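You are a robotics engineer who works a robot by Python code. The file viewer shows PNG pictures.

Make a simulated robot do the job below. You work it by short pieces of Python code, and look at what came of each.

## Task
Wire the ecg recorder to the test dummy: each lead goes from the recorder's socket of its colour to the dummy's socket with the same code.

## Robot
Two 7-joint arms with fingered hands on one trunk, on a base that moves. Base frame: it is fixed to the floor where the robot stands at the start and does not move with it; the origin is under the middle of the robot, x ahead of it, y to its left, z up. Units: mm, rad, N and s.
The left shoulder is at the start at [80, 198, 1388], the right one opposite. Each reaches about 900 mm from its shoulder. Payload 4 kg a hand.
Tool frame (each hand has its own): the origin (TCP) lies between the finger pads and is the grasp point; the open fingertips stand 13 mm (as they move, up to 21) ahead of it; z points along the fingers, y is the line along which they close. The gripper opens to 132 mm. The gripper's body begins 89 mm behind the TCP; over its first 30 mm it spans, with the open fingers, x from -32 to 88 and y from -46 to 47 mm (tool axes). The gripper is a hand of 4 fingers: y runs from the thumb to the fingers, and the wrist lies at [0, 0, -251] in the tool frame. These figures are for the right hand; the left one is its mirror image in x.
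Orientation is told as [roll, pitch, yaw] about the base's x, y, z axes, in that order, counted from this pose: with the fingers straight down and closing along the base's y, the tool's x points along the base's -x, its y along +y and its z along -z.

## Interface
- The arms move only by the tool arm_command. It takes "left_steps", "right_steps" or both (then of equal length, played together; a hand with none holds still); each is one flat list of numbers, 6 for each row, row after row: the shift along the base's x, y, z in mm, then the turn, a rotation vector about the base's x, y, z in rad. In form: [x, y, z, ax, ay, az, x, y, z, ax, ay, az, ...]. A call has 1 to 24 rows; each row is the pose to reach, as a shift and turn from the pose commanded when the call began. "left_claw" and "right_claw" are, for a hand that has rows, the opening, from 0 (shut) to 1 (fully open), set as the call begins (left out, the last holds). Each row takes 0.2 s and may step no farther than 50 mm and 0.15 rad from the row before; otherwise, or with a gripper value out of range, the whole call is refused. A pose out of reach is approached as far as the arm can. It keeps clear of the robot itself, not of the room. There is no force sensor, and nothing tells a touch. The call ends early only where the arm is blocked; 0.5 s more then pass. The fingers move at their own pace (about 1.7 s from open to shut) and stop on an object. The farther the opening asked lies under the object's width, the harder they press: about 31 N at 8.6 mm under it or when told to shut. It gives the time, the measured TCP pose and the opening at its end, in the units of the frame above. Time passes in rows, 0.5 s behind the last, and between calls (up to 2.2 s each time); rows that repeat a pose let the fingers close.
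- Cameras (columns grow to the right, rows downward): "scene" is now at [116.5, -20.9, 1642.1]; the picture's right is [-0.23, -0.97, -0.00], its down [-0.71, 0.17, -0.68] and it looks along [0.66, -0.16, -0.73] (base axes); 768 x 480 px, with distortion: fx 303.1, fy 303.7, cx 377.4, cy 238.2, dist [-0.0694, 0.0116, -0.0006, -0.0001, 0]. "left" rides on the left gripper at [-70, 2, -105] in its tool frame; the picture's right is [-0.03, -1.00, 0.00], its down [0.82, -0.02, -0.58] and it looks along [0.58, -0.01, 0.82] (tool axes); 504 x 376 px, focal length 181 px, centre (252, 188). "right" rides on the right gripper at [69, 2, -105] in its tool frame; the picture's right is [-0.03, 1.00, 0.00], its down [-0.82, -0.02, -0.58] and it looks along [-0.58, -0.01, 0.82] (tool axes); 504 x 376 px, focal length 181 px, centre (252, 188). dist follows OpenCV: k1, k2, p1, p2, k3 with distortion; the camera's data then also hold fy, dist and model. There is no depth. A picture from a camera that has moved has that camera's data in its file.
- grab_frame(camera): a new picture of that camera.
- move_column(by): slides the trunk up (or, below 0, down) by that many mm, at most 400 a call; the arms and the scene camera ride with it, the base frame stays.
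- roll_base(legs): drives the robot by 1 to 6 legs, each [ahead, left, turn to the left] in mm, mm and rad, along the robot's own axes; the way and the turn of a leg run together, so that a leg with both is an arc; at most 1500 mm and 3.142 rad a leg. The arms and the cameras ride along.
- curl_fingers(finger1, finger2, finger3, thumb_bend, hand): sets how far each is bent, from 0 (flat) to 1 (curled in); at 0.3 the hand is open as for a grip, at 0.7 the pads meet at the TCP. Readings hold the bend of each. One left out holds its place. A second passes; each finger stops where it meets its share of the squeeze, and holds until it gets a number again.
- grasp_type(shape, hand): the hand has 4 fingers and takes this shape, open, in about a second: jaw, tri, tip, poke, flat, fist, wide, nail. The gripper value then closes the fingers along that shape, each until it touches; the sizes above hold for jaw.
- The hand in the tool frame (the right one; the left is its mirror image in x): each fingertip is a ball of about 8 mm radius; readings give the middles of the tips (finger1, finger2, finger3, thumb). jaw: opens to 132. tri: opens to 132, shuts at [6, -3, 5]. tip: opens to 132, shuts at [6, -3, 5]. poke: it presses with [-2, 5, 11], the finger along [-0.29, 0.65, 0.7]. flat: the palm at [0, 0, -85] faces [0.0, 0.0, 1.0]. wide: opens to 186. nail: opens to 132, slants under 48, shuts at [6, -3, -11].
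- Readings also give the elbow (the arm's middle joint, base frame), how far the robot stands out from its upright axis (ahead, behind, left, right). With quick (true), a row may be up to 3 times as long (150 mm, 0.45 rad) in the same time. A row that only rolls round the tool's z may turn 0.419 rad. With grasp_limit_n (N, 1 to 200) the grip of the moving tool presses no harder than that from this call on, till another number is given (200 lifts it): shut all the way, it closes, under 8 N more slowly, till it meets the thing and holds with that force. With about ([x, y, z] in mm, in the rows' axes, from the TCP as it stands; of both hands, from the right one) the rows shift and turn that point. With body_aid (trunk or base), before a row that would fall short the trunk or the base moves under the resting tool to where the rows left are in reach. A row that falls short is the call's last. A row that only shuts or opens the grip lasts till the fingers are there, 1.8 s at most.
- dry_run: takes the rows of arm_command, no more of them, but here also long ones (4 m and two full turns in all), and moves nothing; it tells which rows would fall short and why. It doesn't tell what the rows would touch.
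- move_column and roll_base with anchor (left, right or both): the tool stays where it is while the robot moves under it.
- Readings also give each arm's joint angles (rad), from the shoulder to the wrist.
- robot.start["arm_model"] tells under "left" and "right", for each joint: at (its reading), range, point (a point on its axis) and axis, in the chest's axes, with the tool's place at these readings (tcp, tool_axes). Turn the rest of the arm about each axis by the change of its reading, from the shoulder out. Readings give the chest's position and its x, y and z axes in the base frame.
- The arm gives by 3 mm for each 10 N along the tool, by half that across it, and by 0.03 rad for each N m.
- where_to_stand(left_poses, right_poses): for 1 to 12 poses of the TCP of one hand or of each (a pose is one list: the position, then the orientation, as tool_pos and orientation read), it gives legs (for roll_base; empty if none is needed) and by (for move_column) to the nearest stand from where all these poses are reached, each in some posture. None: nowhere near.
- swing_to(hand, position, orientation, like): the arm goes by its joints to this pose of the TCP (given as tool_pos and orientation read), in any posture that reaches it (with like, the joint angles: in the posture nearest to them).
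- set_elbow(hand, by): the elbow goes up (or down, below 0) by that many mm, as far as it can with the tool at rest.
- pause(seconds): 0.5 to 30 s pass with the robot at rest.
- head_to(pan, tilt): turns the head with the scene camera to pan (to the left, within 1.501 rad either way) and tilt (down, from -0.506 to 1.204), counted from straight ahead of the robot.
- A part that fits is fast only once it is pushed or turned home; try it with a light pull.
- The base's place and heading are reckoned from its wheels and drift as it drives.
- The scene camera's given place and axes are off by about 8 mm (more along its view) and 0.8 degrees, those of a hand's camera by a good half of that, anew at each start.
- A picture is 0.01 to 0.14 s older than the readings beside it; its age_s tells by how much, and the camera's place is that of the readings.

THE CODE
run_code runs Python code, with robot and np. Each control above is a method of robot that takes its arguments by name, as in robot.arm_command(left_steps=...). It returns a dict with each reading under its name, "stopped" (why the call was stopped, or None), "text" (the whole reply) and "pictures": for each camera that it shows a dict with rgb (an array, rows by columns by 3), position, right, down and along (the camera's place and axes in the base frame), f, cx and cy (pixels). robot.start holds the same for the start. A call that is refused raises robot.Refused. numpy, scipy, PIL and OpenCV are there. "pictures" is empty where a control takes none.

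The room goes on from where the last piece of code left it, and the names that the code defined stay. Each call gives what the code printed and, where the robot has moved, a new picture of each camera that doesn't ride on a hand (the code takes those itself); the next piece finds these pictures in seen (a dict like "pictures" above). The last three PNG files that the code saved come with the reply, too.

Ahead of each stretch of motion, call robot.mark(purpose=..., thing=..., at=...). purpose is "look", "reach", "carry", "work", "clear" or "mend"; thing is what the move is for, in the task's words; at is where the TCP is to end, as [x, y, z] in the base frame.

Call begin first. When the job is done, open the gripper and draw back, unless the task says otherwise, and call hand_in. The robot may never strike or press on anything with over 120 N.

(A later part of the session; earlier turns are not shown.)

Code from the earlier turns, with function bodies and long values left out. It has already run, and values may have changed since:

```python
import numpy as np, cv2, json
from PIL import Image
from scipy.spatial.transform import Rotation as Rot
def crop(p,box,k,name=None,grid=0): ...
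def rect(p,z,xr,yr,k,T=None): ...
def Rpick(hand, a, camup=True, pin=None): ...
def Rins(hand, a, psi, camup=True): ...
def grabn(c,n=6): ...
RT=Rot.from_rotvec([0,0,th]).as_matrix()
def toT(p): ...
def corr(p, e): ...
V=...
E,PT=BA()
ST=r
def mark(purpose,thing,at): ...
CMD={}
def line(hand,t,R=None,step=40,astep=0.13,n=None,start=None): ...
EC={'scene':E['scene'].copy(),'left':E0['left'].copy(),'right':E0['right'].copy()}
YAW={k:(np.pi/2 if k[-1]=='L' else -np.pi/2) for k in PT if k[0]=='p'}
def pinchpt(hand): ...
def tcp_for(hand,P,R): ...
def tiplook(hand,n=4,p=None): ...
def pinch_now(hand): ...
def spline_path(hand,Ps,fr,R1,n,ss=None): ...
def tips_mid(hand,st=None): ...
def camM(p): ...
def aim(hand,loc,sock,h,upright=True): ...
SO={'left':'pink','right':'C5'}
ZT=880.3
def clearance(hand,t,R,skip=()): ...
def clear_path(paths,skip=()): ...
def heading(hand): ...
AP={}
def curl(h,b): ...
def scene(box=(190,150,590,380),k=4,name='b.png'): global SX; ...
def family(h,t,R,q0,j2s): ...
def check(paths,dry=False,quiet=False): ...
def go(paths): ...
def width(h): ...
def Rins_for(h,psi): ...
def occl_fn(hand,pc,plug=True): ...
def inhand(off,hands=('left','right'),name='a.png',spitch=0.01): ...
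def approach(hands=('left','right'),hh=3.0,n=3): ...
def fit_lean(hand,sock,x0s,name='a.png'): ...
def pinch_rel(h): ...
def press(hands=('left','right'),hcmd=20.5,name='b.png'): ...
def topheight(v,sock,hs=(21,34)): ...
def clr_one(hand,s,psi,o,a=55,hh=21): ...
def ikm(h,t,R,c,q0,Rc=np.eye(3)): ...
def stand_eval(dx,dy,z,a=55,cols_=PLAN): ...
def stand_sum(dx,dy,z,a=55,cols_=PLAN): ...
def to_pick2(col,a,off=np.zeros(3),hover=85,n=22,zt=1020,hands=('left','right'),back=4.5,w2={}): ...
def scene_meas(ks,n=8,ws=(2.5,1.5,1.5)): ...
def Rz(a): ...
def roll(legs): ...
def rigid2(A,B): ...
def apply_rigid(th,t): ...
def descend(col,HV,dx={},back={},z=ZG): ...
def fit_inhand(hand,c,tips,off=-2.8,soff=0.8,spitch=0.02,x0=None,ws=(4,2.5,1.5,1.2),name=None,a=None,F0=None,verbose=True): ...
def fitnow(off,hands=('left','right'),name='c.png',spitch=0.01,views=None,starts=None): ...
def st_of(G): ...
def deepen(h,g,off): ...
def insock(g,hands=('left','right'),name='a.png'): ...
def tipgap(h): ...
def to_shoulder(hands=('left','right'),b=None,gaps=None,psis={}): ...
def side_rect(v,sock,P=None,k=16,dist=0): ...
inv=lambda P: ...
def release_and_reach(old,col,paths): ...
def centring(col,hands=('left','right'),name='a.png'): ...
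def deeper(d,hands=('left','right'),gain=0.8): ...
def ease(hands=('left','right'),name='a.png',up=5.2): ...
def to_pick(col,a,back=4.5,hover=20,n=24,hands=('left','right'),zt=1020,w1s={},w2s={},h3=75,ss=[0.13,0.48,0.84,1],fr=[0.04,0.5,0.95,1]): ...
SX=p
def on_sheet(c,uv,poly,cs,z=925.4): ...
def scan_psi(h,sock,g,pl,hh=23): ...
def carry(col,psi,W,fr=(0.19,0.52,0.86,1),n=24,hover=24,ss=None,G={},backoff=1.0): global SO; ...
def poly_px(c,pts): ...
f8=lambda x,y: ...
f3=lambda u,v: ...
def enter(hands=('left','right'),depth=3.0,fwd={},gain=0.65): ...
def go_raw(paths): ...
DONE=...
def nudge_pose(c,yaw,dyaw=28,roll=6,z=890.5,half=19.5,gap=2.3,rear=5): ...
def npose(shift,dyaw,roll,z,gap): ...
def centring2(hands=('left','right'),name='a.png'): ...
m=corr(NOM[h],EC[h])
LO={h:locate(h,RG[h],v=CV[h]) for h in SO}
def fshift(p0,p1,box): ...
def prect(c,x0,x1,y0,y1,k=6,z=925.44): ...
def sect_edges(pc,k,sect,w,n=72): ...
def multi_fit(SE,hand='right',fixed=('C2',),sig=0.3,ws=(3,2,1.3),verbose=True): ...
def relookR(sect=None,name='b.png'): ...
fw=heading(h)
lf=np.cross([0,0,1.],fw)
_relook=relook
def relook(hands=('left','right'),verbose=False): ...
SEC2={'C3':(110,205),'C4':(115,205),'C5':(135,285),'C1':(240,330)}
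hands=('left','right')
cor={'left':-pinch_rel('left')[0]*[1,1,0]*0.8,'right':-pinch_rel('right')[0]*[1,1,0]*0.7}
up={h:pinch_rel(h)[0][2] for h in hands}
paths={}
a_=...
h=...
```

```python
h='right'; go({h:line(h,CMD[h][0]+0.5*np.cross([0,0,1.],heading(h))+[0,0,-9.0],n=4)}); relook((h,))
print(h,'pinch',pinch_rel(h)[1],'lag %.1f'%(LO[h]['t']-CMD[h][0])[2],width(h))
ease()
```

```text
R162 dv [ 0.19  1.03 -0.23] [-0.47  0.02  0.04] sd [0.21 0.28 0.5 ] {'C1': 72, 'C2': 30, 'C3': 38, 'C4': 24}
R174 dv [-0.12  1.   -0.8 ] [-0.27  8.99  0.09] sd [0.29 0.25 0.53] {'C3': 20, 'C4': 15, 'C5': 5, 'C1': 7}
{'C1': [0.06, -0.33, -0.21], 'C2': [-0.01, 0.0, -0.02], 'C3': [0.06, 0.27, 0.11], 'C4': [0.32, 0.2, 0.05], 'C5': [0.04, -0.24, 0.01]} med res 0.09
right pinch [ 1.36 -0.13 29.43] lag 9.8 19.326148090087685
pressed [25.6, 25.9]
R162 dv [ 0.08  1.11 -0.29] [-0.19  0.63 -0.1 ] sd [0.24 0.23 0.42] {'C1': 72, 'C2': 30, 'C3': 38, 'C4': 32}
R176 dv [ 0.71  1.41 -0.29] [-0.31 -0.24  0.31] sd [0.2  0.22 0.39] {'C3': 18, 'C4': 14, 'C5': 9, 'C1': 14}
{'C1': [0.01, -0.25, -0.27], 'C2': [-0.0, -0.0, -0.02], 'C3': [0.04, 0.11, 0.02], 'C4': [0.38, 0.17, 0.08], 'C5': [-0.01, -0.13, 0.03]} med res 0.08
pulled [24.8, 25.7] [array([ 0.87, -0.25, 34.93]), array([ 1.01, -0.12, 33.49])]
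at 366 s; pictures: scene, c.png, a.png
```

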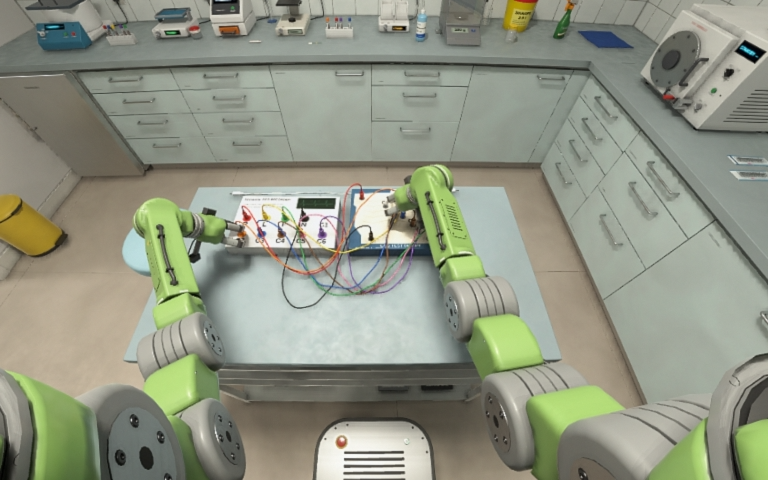

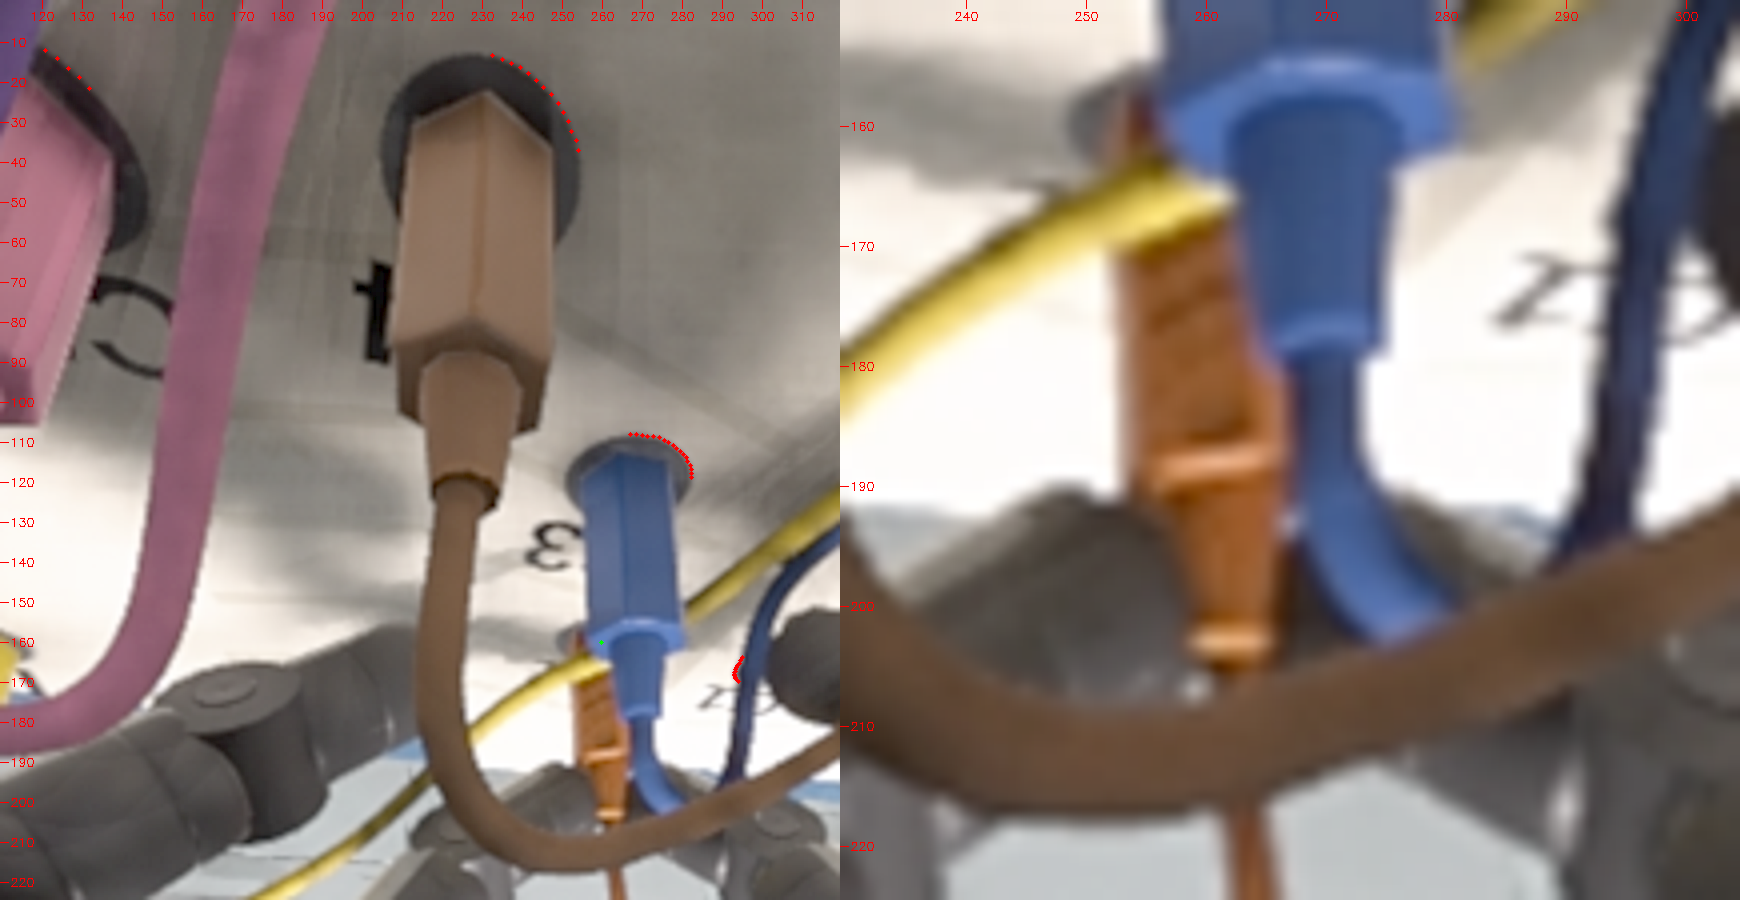

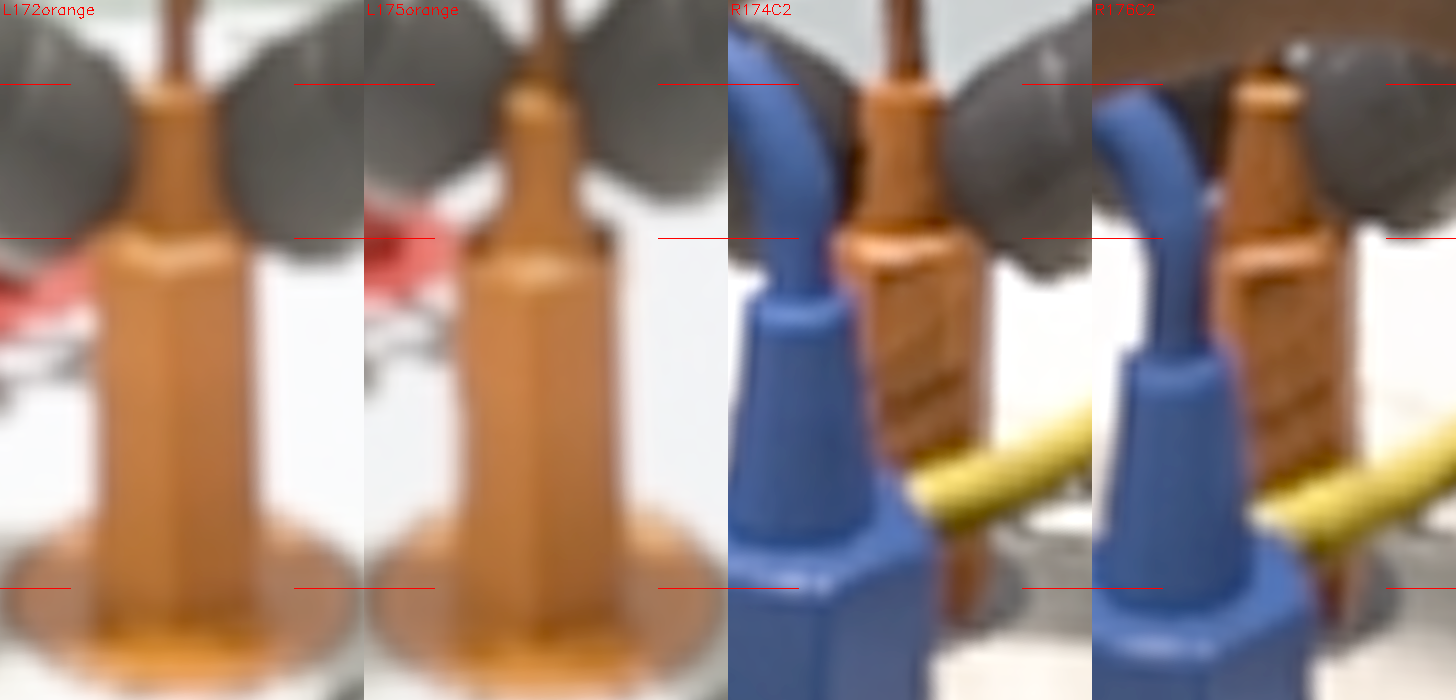

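```python
DONE+=['orange','C2']; relook=_relook
print(ST['text'][-1500:])
def clr_psi(h,sock,ps,hh,roll=0,off=3.8):
    R=Rins(h,np.radians(57),np.radians(ps)); d=np.array([np.cos(np.radians(ps)),np.sin(np.radians(ps)),0]); R=Rot.from_rotvec(d*np.radians(roll)).as_matrix()@R
    t=tcp_for(h,PT['s_'+sock]+[0,0,hh]-d*off,R); return clearance(h,t,R)['plugs']
for sock,h in (('C1','left'),('C1','right'),('white','right'),('white','left')):
    print(sock,h,' '.join('%d:%.0f/%.0f'%(ps-180,clr_psi(h,sock,ps,25),clr_psi(h,sock,ps,29,0,0)) for ps in range(110,291,5)))
print(PT['p_whiteL'],PT['p_whiteR'],np.degrees(YAW['p_whiteL']),np.degrees(YAW['p_whiteR']))
```

```text
time_s: 366.4
left_tool_pos: [971.6, -19.0, 956.2]
left_orientation: [-0.003, 0.568, 2.533]
left_grip_width: 40.1
left_shape: fingers
left_bend: [0.62, 0.7, 0.69, 0.4]
left_fingertips: [[-17.9, 27.1, -11.5], [18.2, 7.9, 4.9], [18.1, -9.3, 4.7], [-17.9, -28.1, -10.4]]
left_joint angles: [0.532, 0.148, 0.82, 0.703, 0.918, -1.569, -2.053]
left_elbow: [562.4, -33.1, 1175.0]
right_tool_pos: [968.2, -508.9, 952.8]
right_orientation: [0.0, -0.575, 0.12]
right_grip_width: 41.7
right_shape: fingers
right_bend: [0.62, 0.69, 0.69, 0.4]
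right_fingertips: [[18.1, 28.5, -10.0], [-17.8, 9.0, 4.6], [-18.4, -8.1, 5.9], [17.5, -28.4, -10.9]]
right_joint angles: [-0.127, 0.415, 0.555, 0.649, 0.482, -1.241, -1.484]
right_elbow: [522.0, -492.9, 1189.1]
left joints allow a turn about the tool's z of: [1.047, -5.236]
right joints allow a turn about the tool's z of: [4.538, -1.571]
trunk travel left (down, up): [-816.0, 24.0]
robot x, y, heading: [265.5, -260.1, -0.229]
stands out: [775.0, 275.0, 504.0, 275.0]
chest position: [269.4, -261.9, 1406.8]
chest axes: [[0.9738, -0.2272, -0.004], [0.2272, 0.9738, -0.0006], [0.0041, -0.0003, 1.0]]
head pan, tilt: [0.0, 0.949]
C1 left -70:1/-0 -65:-2/-3 -60:-3/-6 -55:-3/-7 -50:-2/-6 -45:-0/-4 -40:3/-1 -35:3/2 -30:2/6 -25:1/6 -20:1/5 -15:1/5 -10:2/5 -5:2/5 0:4/5 5:6/6 10:5/6 15:2/4 20:0/4 25:1/6 30:4/9 35:8/13 40:13/15 45:19/16 50:21/18 55:23/19 60:24/21 65:26/22 70:27/24 75:25/25 80:20/24 85:15/20 90:10/15 95:6/12 100:4/9 105:3/8 110:5/9
C1 right -70:-0/-1 -65:-2/-4 -60:-4/-6 -55:-4/-7 -50:-3/-6 -45:-0/-4 -40:3/-1 -35:3/2 -30:2/6 -25:1/6 -20:1/5 -15:1/5 -10:2/5 -5:2/5 0:4/5 5:6/6 10:7/7 15:8/8 20:5/9 25:3/8 30:4/9 35:7/12 40:10/15 45:15/16 50:20/18 55:23/19 60:24/21 65:26/22 70:27/24 75:27/25 80:23/27 85:19/23 90:13/18 95:8/13 100:3/9 105:1/6 110:0/4
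white right -70:27/25 -65:29/27 -60:29/29 -55:27/31 -50:27/31 -45:28/32 -40:32/32 -35:32/30 -30:30/28 -25:28/26 -20:25/24 -15:22/22 -10:20/20 -5:18/18 0:16/17 5:14/16 10:13/16 15:12/16 20:12/15 25:12/10 30:7/6 35:2/1 40:-3/-3 45:-7/-6 50:-8/-6 55:-8/-6 60:-7/-3 65:-2/1 70:2/5 75:6/9 80:10/13 85:8/11 90:5/9 95:4/9 100:5/10 105:3/6 110:-1/3
white left -70:27/25 -65:29/27 -60:28/29 -55:27/31 -50:27/31 -45:29/33 -40:34/32 -35:32/30 -30:30/28 -25:28/26 -20:25/24 -15:22/22 -10:20/20 -5:18/18 0:16/17 5:14/16 10:13/16 15:12/14 20:11/9 25:6/4 30:2/-0 35:-3/-5 40:-8/-6 45:-9/-8 50:-9/-8 55:-8/-6 60:-5/-2 65:-2/1 70:2/5 75:6/9 80:5/7 85:2/5 90:1/5 95:2/7 100:5/10 105:3/6 110:-1/2
[1170.97  271.49  885.92] [1181.41 -472.72  885.92] 90.15083011408488 -89.84916988591512
at 366 s; pictures: none, as the robot has not moved
```

```python
print([l for l in robot.start['text'].split('\n') if 'stands out' in l or 'robot x' in l])
b=np.array(ST['robot x, y, heading']); B0=RT.T@np.r_[b[:2],0]; TH0=b[2]+0.222; print(B0,TH0)
a=np.radians(57); paths={}
for h,sg,w1,w2 in (('left',1,(35,40),[880,180,1065]),('right',-1,(6,62),[975,-370,1095])):
    AP[h]=a; R=Rz(TH0)@Rpick(h,a); P=B0+Rz(TH0)@np.array([520,sg*350,1085.]); P0=pinch_now(h)
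    paths[h]=spline_path(h,[P0-heading(h)*w1[0]+[0,0,w1[1]],w2,P],[0.05,0.5,1],R,20,ss=[0.17,0.58,1])
clear_path(paths,skip=('orange','C2')); ok=check(paths,True); print(ok)
for h in paths: print(h,[ (t+R@pinchpt(h)).round(0).tolist() for t,R in paths[h][::2]])
```

```text
['robot x, y, heading: [-0.9, -1.4, 0.0]', 'stands out: [482.0, 275.0, 312.0, 344.0]']
[ 316.25 -195.26    0.  ] -0.007000000000000006
left {'table': '79@0', 'box': '35@0', 'plugs': '45@0'}
right {'table': '86@0', 'box': '41@0', 'plugs': '22@0'}
hands apart 180
left 20 step 18 0.124 ik 0.0 min [-0.12 -0.09  0.87  0.73 -0.17 -2.43 -2.5 ] max [ 0.57  0.11  1.19  0.98  0.95 -1.63 -1.95] end [-0.12 -0.09  1.04  0.98 -0.17 -2.35 -2.5 ] | trunk margin 60 row 20
right 20 step 31 0.125 ik 0.1 min [-0.18 -0.08  0.6   0.48 -0.17 -2.58 -2.5 ] max [-0.12  0.53  1.03  1.01  0.59 -1.32 -1.41] end [-0.12 -0.08  1.    1.01 -0.17 -2.37 -2.5 ] | trunk margin 59 row 20
every row is in reach
True
left [[956.0, 196.0, 974.0], [937.0, 204.0, 997.0], [922.0, 202.0, 1017.0], [908.0, 197.0, 1035.0], [895.0, 189.0, 1051.0], [883.0, 182.0, 1063.0], [872.0, 176.0, 1070.0], [862.0, 169.0, 1077.0], [852.0, 162.0, 1082.0], [843.0, 155.0, 1085.0]]
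right [[1072.0, -280.0, 981.0], [1068.0, -281.0, 1017.0], [1059.0, -288.0, 1042.0], [1038.0, -306.0, 1066.0], [1012.0, -332.0, 1085.0], [983.0, -361.0, 1094.0], [955.0, -392.0, 1095.0], [924.0, -430.0, 1094.0], [890.0, -474.0, 1092.0], [853.0, -523.0, 1088.0]]
at 366 s; pictures: scene
```

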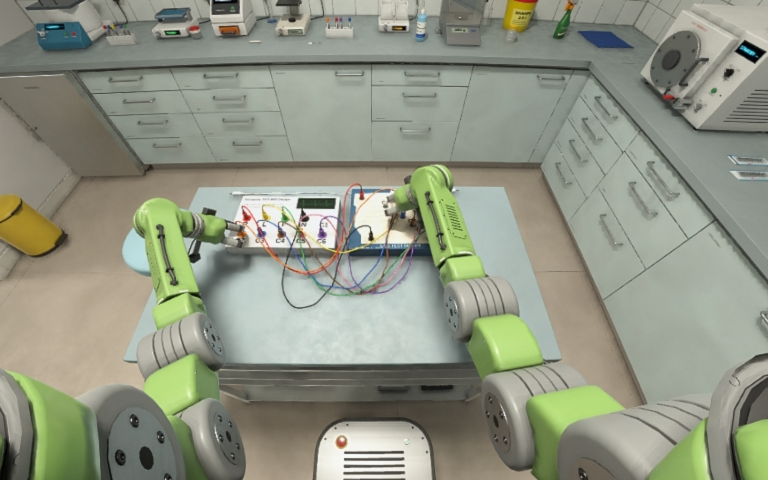

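```python
paths={}
for h,sg,w1,w2 in (('left',1,(35,40),[880,180,1065]),('right',-1,(20,48),[965,-370,1095])):
    R=Rz(TH0)@Rpick(h,a); P=B0+Rz(TH0)@np.array([520,sg*350,1085.]); P0=pinch_now(h)
    paths[h]=spline_path(h,[P0-heading(h)*w1[0]+[0,0,w1[1]],w2,P],[0.03,0.5,1],R,20,ss=[0.17,0.58,1])
clear_path(paths,skip=('orange','C2')); assert check(paths,quiet=True)
mark('clear','orange lead',paths['left'][-1][0])
for h in paths: curl(h,0.65)
go(paths); print(ST['stands out'],[round(width(h),1) for h in CMD])
scene((190,130,480,340),6)
SF=SX
def toprect(p,z,xr,yr,k=0.5,step=200):
    a_=rect(p,z,xr,yr,k).copy()
    for x in range(int(np.ceil(xr[0]/step)*step),xr[1],step): yy=int((xr[1]-x)*k); cv2.line(a_,(0,yy),(a_.shape[1],yy),(255,0,0),1); cv2.putText(a_,str(x),(2,yy-2),0,0.4,(255,0,0),1)
    for y in range(int(np.ceil(yr[0]/step)*step),yr[1],step): xx=int((yr[1]-y)*k); cv2.line(a_,(xx,0),(xx,a_.shape[0]),(255,0,0),1); cv2.putText(a_,str(y),(xx+2,12),0,0.4,(255,0,0),1)
    return a_
Image.fromarray(np.hstack([toprect(SF,z,(0,2600),(-2000,-200),0.5) for z in (0,890)])).save('a.png')
```

```text
left {'table': '79@0', 'box': '35@0', 'plugs': '45@0'}
right {'table': '80@0', 'box': '35@0', 'plugs': '17@0'}
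hands apart 180
[600.0, 275.0, 372.0, 366.0] [32.7, 32.6]
at 374 s; pictures: scene, b.png, a.png
```

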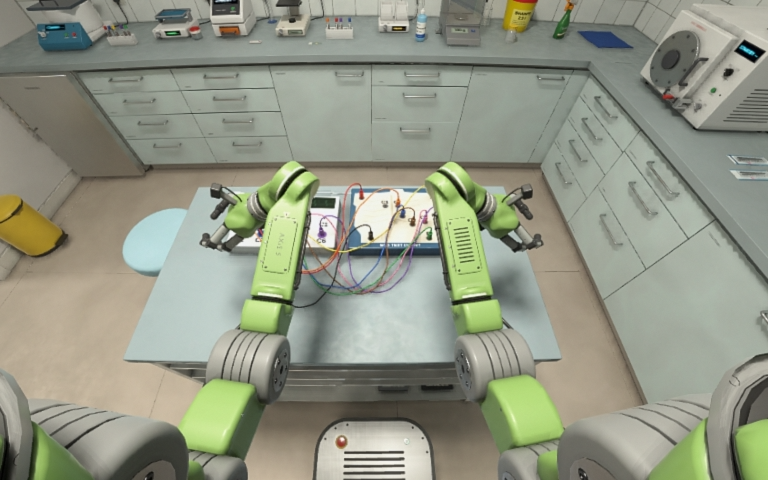

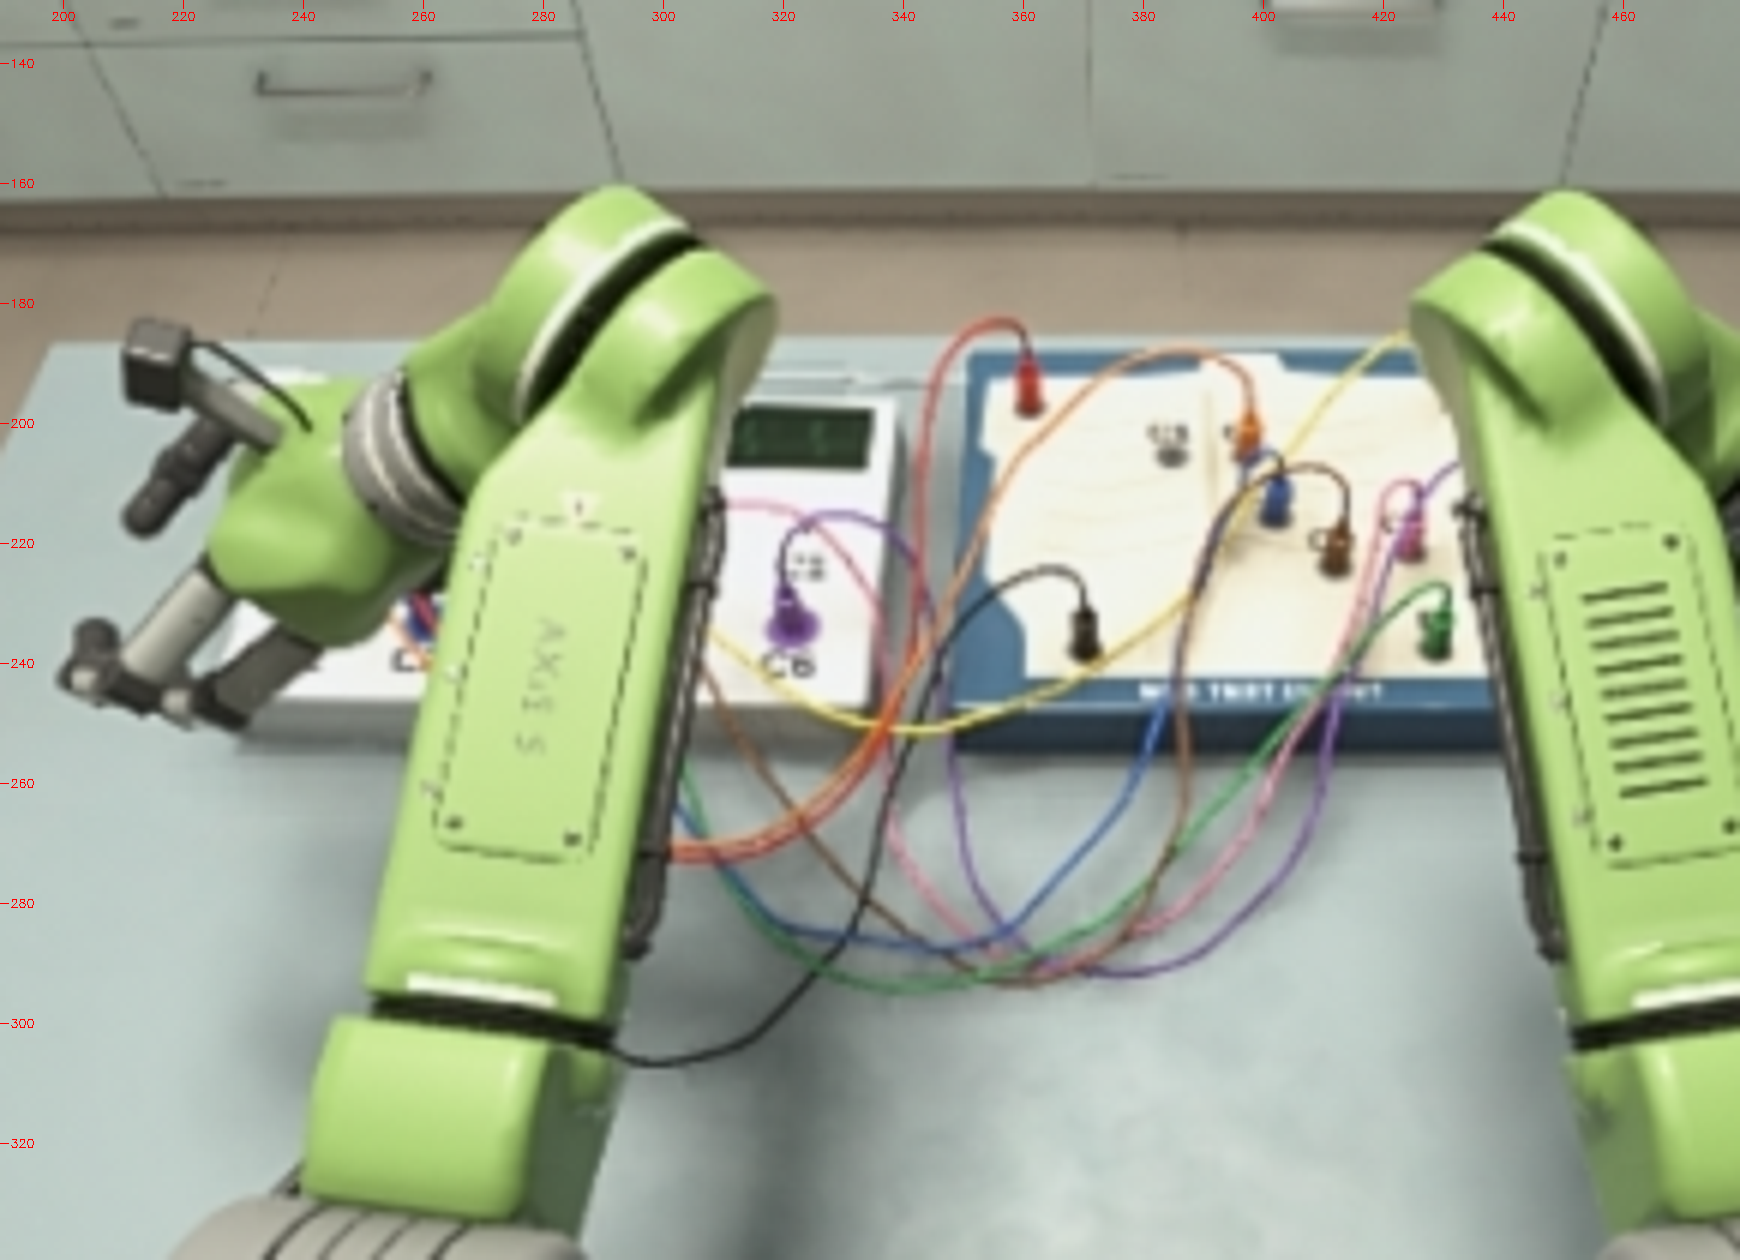

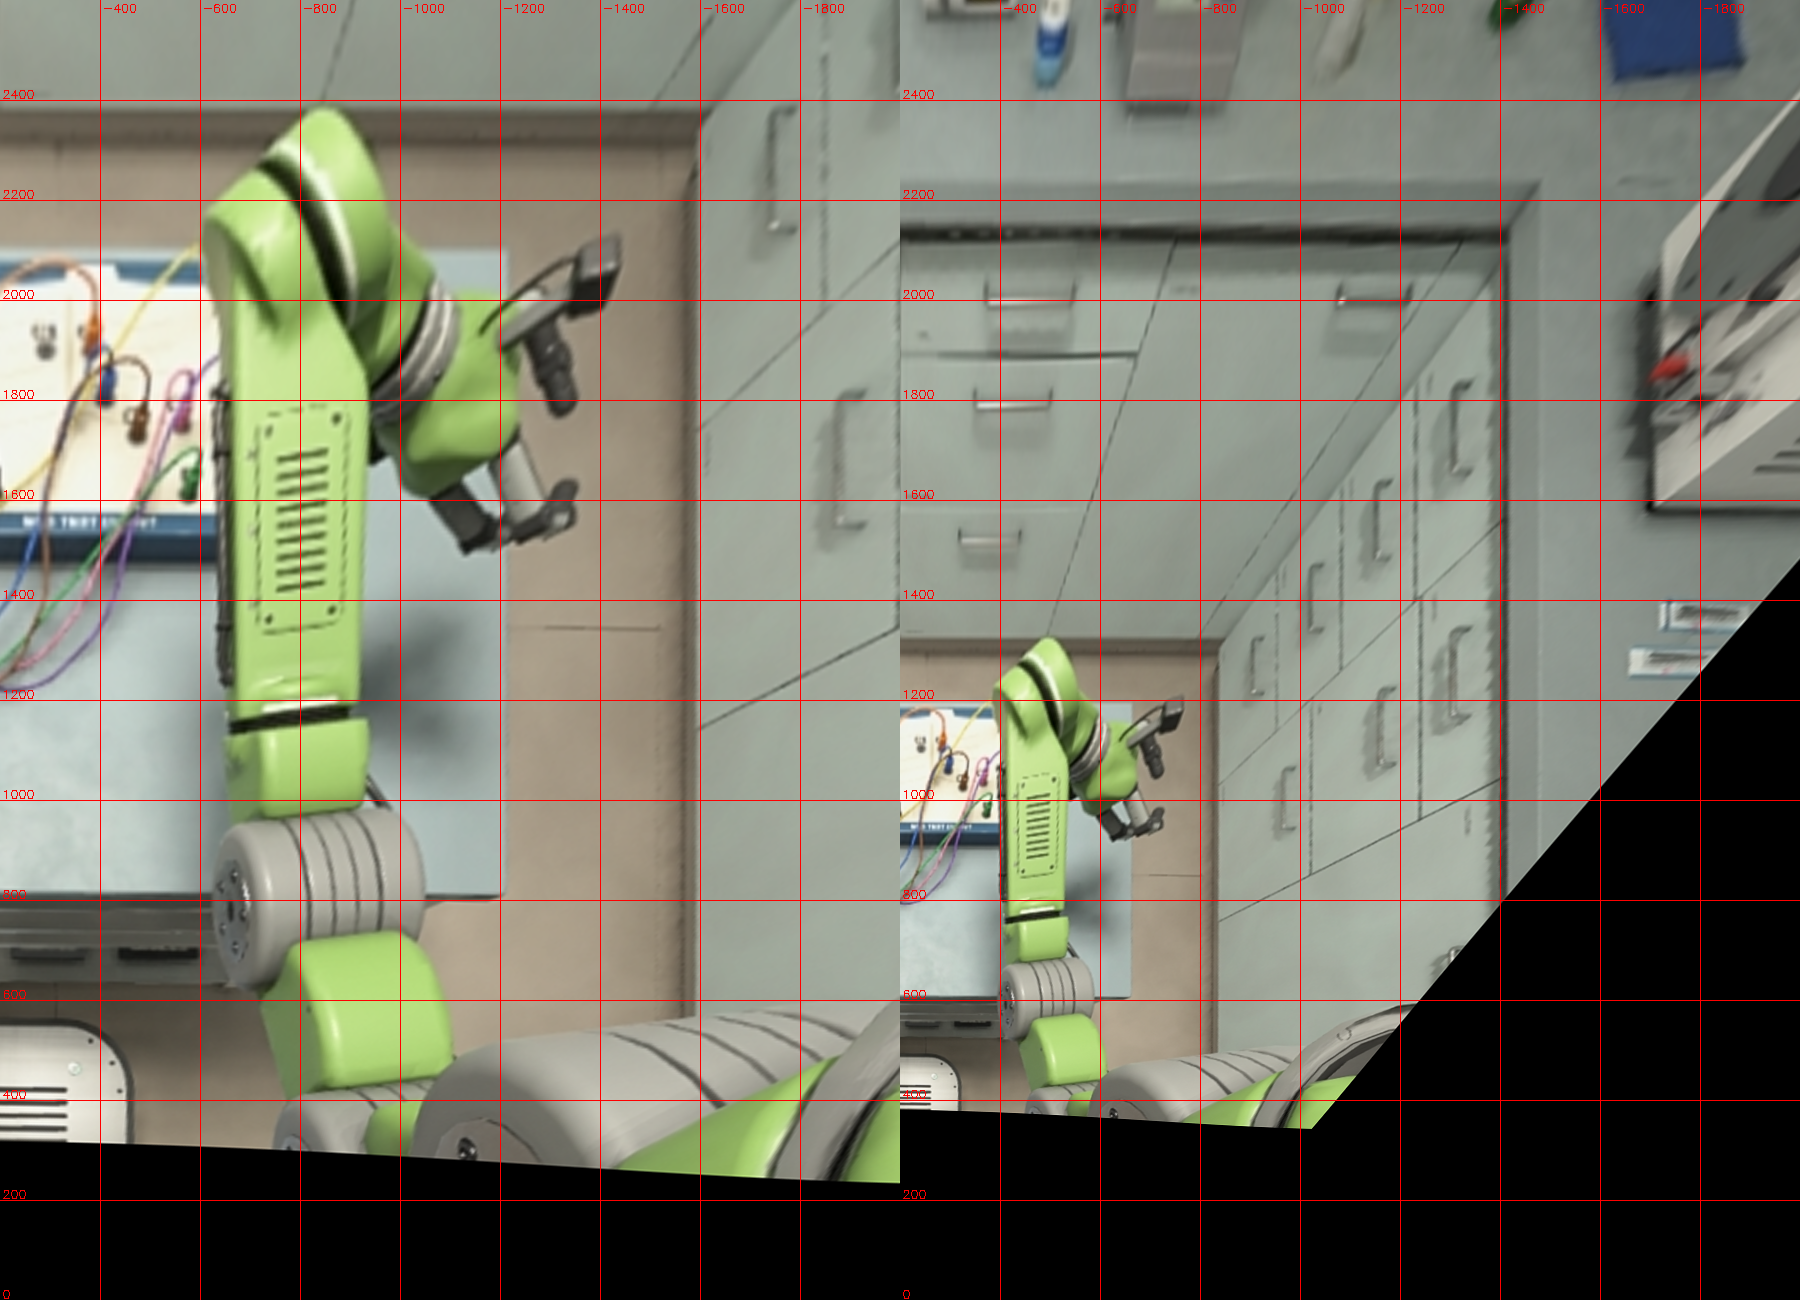

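```python
p0=corr(toT(robot.start['pictures']['scene']),EC['scene']); pr_=corr(toT(grabn('right',2)),EC['right'])
Image.fromarray(np.hstack([toprect(p,0,(-400,1800),(-1800,0),0.5) for p in (p0,pr_)])).save('a.png')
Image.fromarray(np.hstack([np.array(Image.fromarray(p0['rgb']).resize((960,600))),np.array(Image.fromarray(pr_['rgb']).resize((804,600)))])).save('b.png')
print([(k,v[0],v[2]['position'].round(0).tolist(),v[2]['along'].round(2).tolist()) for k,v in V.items() if v[0]=='scene'])
```

```text
[('S0', 'scene', [118.0, 5.0, 1642.0], [0.68, -0.01, -0.73]), ('S1', 'scene', [446.0, -105.0, 1631.0], [0.58, -0.0, -0.81]), ('S5', 'scene', [447.0, -105.0, 1625.0], [0.58, -0.0, -0.81]), ('S6', 'scene', [448.0, -105.0, 1621.0], [0.58, -0.0, -0.81])]
at 374 s; pictures: a.png, b.png
```

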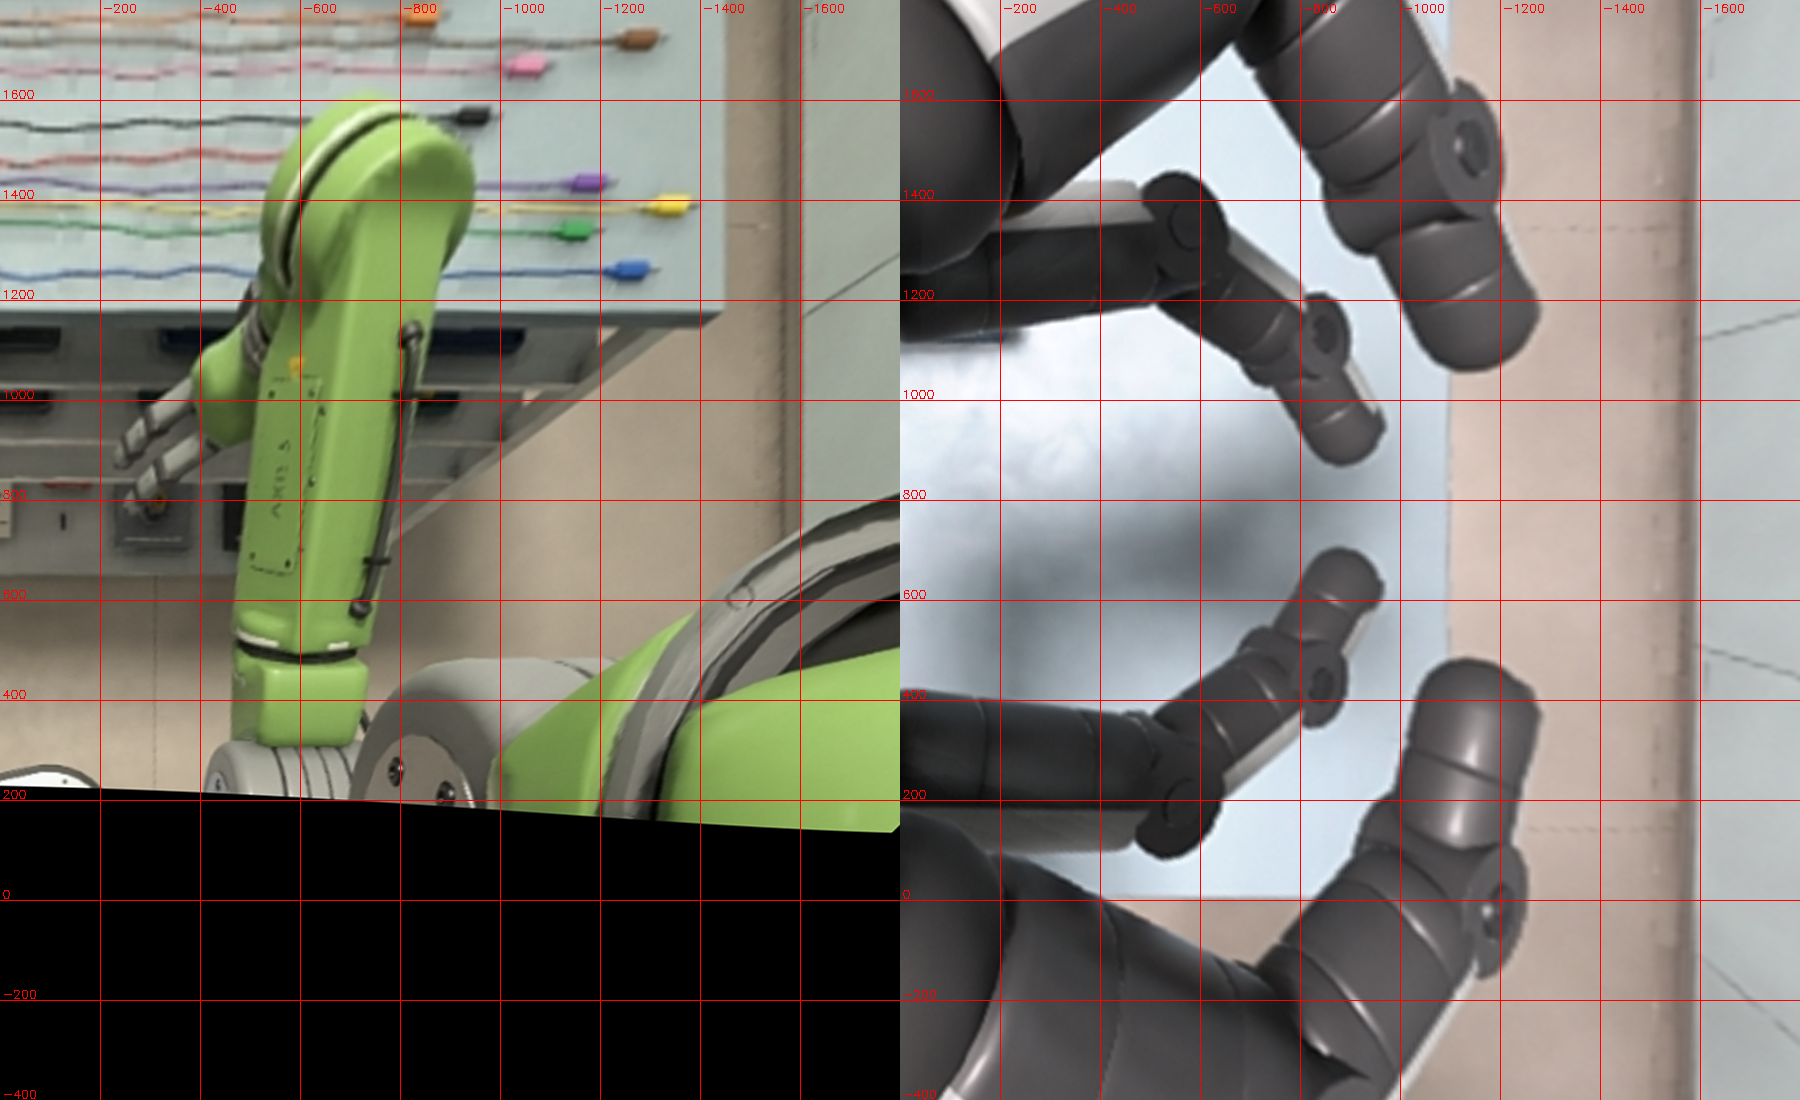

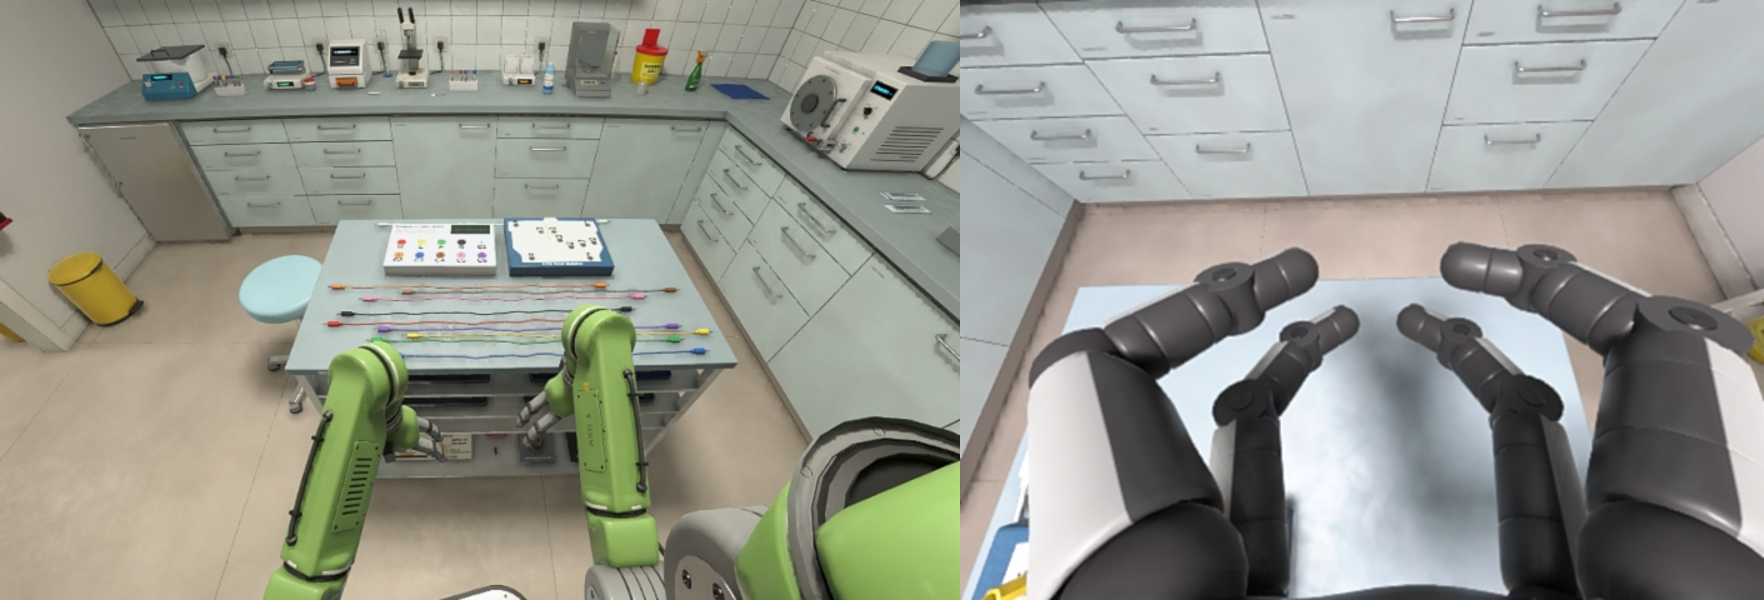

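```python
def odoT():
    b=np.array(ST['robot x, y, heading']); return RT.T@np.r_[b[:2],0],b[2]+0.222
def twist(p0,th0,p1,th1):
    d=Rz(-th0)@(np.r_[p1[:2],0]-np.r_[p0[:2],0]); w=th1-th0
    if abs(w)>1e-6: d=Rz(-w/2)@d*(w/2)/np.sin(w/2)
    return [float(d[0]),float(d[1]),float(w)]
B0,TH0=odoT()
way=[(B0,TH0),(np.array([255,-666.]),0.0),(np.array([640,-1025.]),np.pi/2)]
legs=[twist(*a_,*b_) for a_,b_ in zip(way,way[1:])]; print(np.round(legs,3))
mark('reach','plugs of the white lead',[990,-505,1100])
roll(legs); print(odoT(),ST['time_s'])
SC=corr(toT(grabn('scene',4)),EC['scene'])
Image.fromarray(toprect(SC,ZT,(400,1400),(-900,500),1.2,100)).save('a.png')
```

```text
[[ -59.61 -470.95    0.01]
 [  20.42 -584.34    1.57]]
[ 265.5  -260.1    -0.23] -> [  402.6  -1142.1      1.34] None
left err before [ 1.08 -0.46  1.18] after [-0.89  2.35  0.98]
right err before [-0.73  1.85  0.28] after [-4.44 -2.06 -0.32]
(array([  644.19, -1025.43,     0.  ]), np.float64(1.56)) 380.9
at 381 s; pictures: scene, a.png
```

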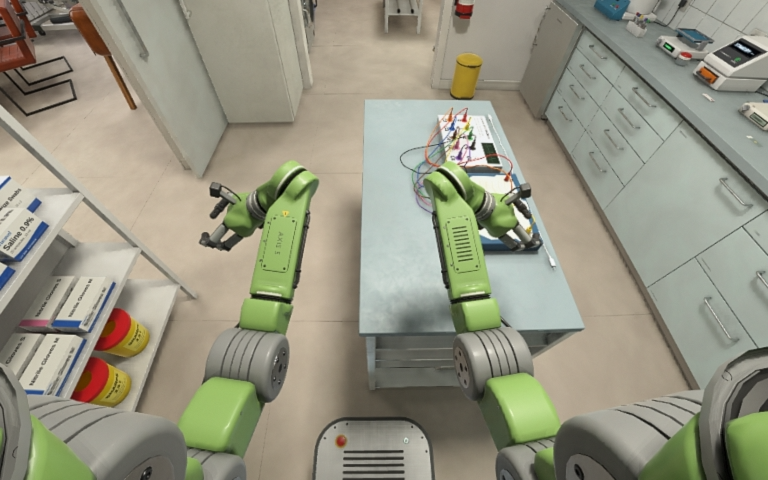

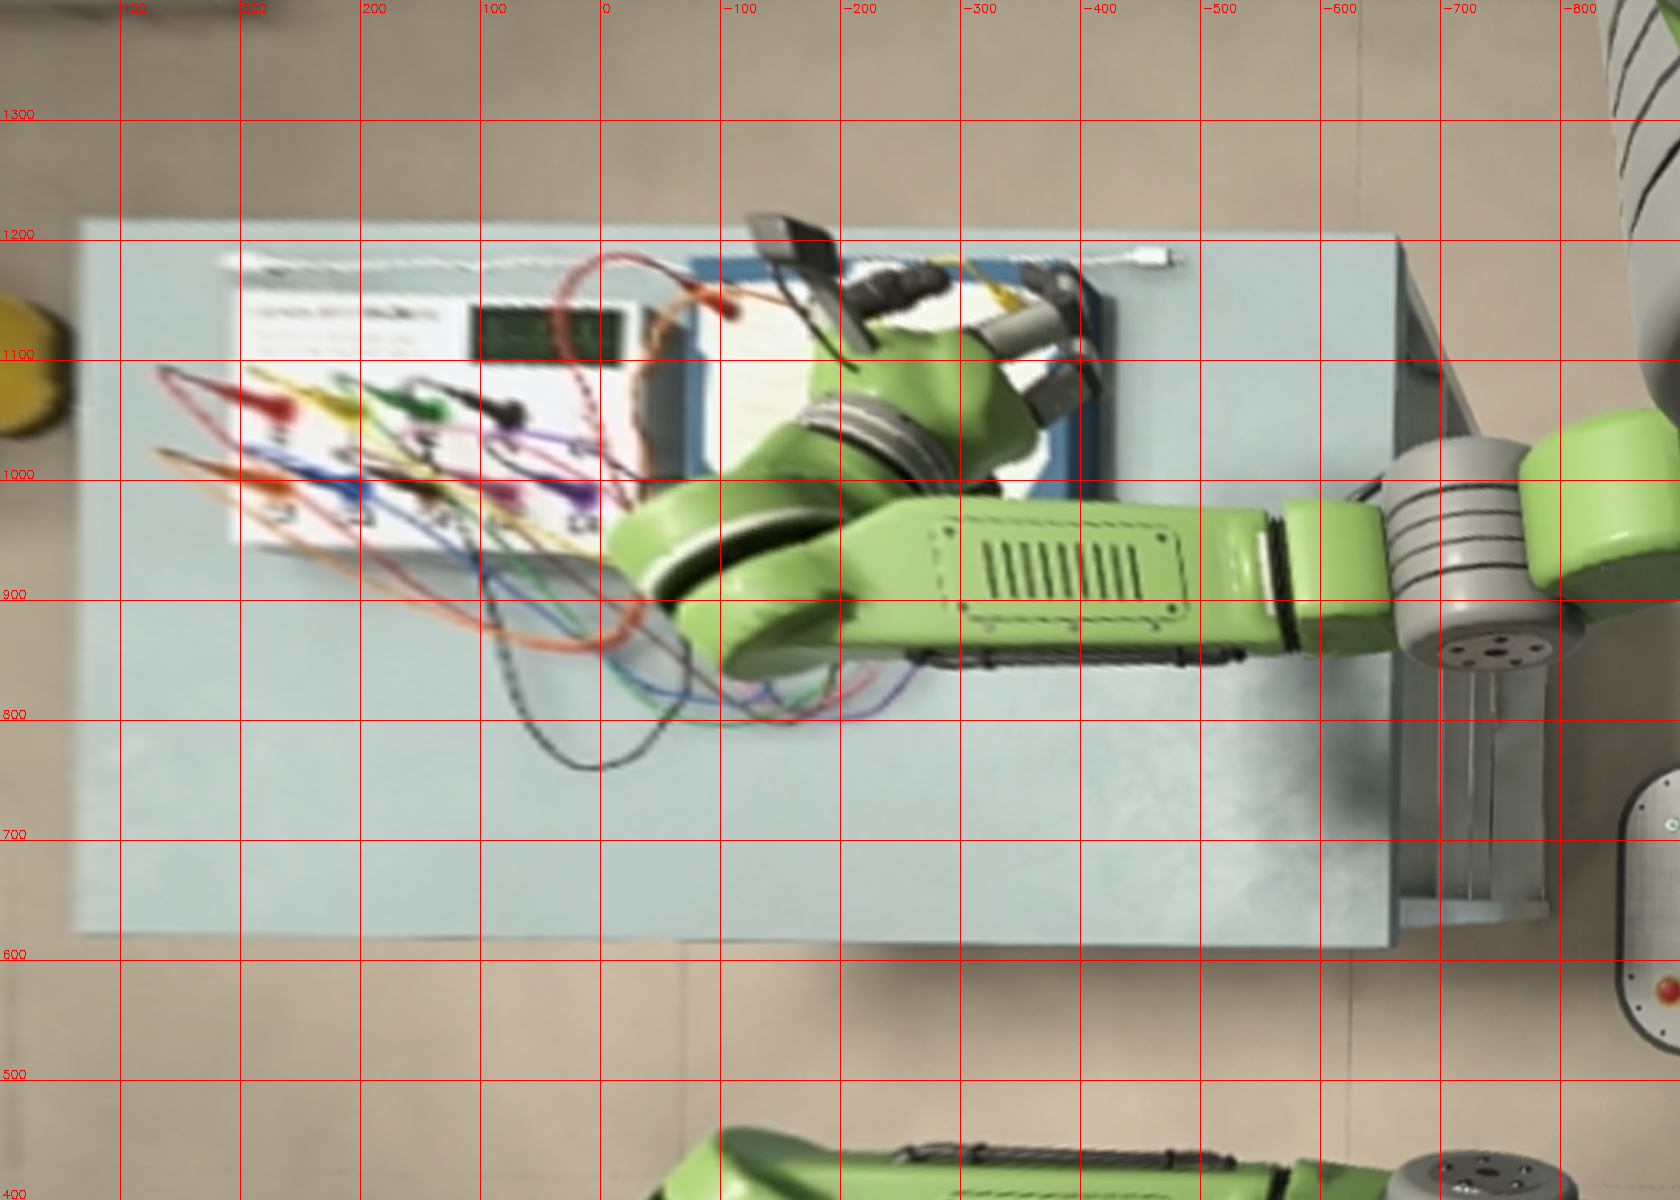

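```python
B0,TH0=odoT()
way=[(B0,TH0),(np.array([1205,-1020.]),np.pi/2-0.01),(np.array([1685,-600.]),np.pi-0.01),(np.array([1708,-138.]),np.pi-0.01)]
legs=[twist(*a_,*b_) for a_,b_ in zip(way,way[1:])]; print(np.round(legs,3))
mark('reach','plugs of the white lead',[1188,-480,1100])
roll(legs); print(odoT(),ST['time_s'])
SC=corr(toT(grabn('scene',6)),EC['scene'])
Image.fromarray(np.vstack([toprect(SC,z,(850,1250),(-700,450),1.6,100)[::-1,::-1] for z in (885.9,925.4)])).save('a.png')
crop(SC,(150,200,600,400),4,'b.png',20)
```

```text
[[  11.26 -560.73    0.  ]
 [ -40.05 -707.29    1.57]
 [ -18.38 -462.21    0.  ]]
[  402.6  -1142.1      1.34] -> [1622.8  -516.7     2.91] None
left err before [-0.89  2.35  0.98] after [-3.57  1.23  0.18]
right err before [-4.44 -2.06 -0.32] after [-0.1  -1.99  0.58]
(array([1696.74, -146.71,    0.  ]), np.float64(3.13)) 391.0
at 391 s; pictures: scene, a.png, b.png
```

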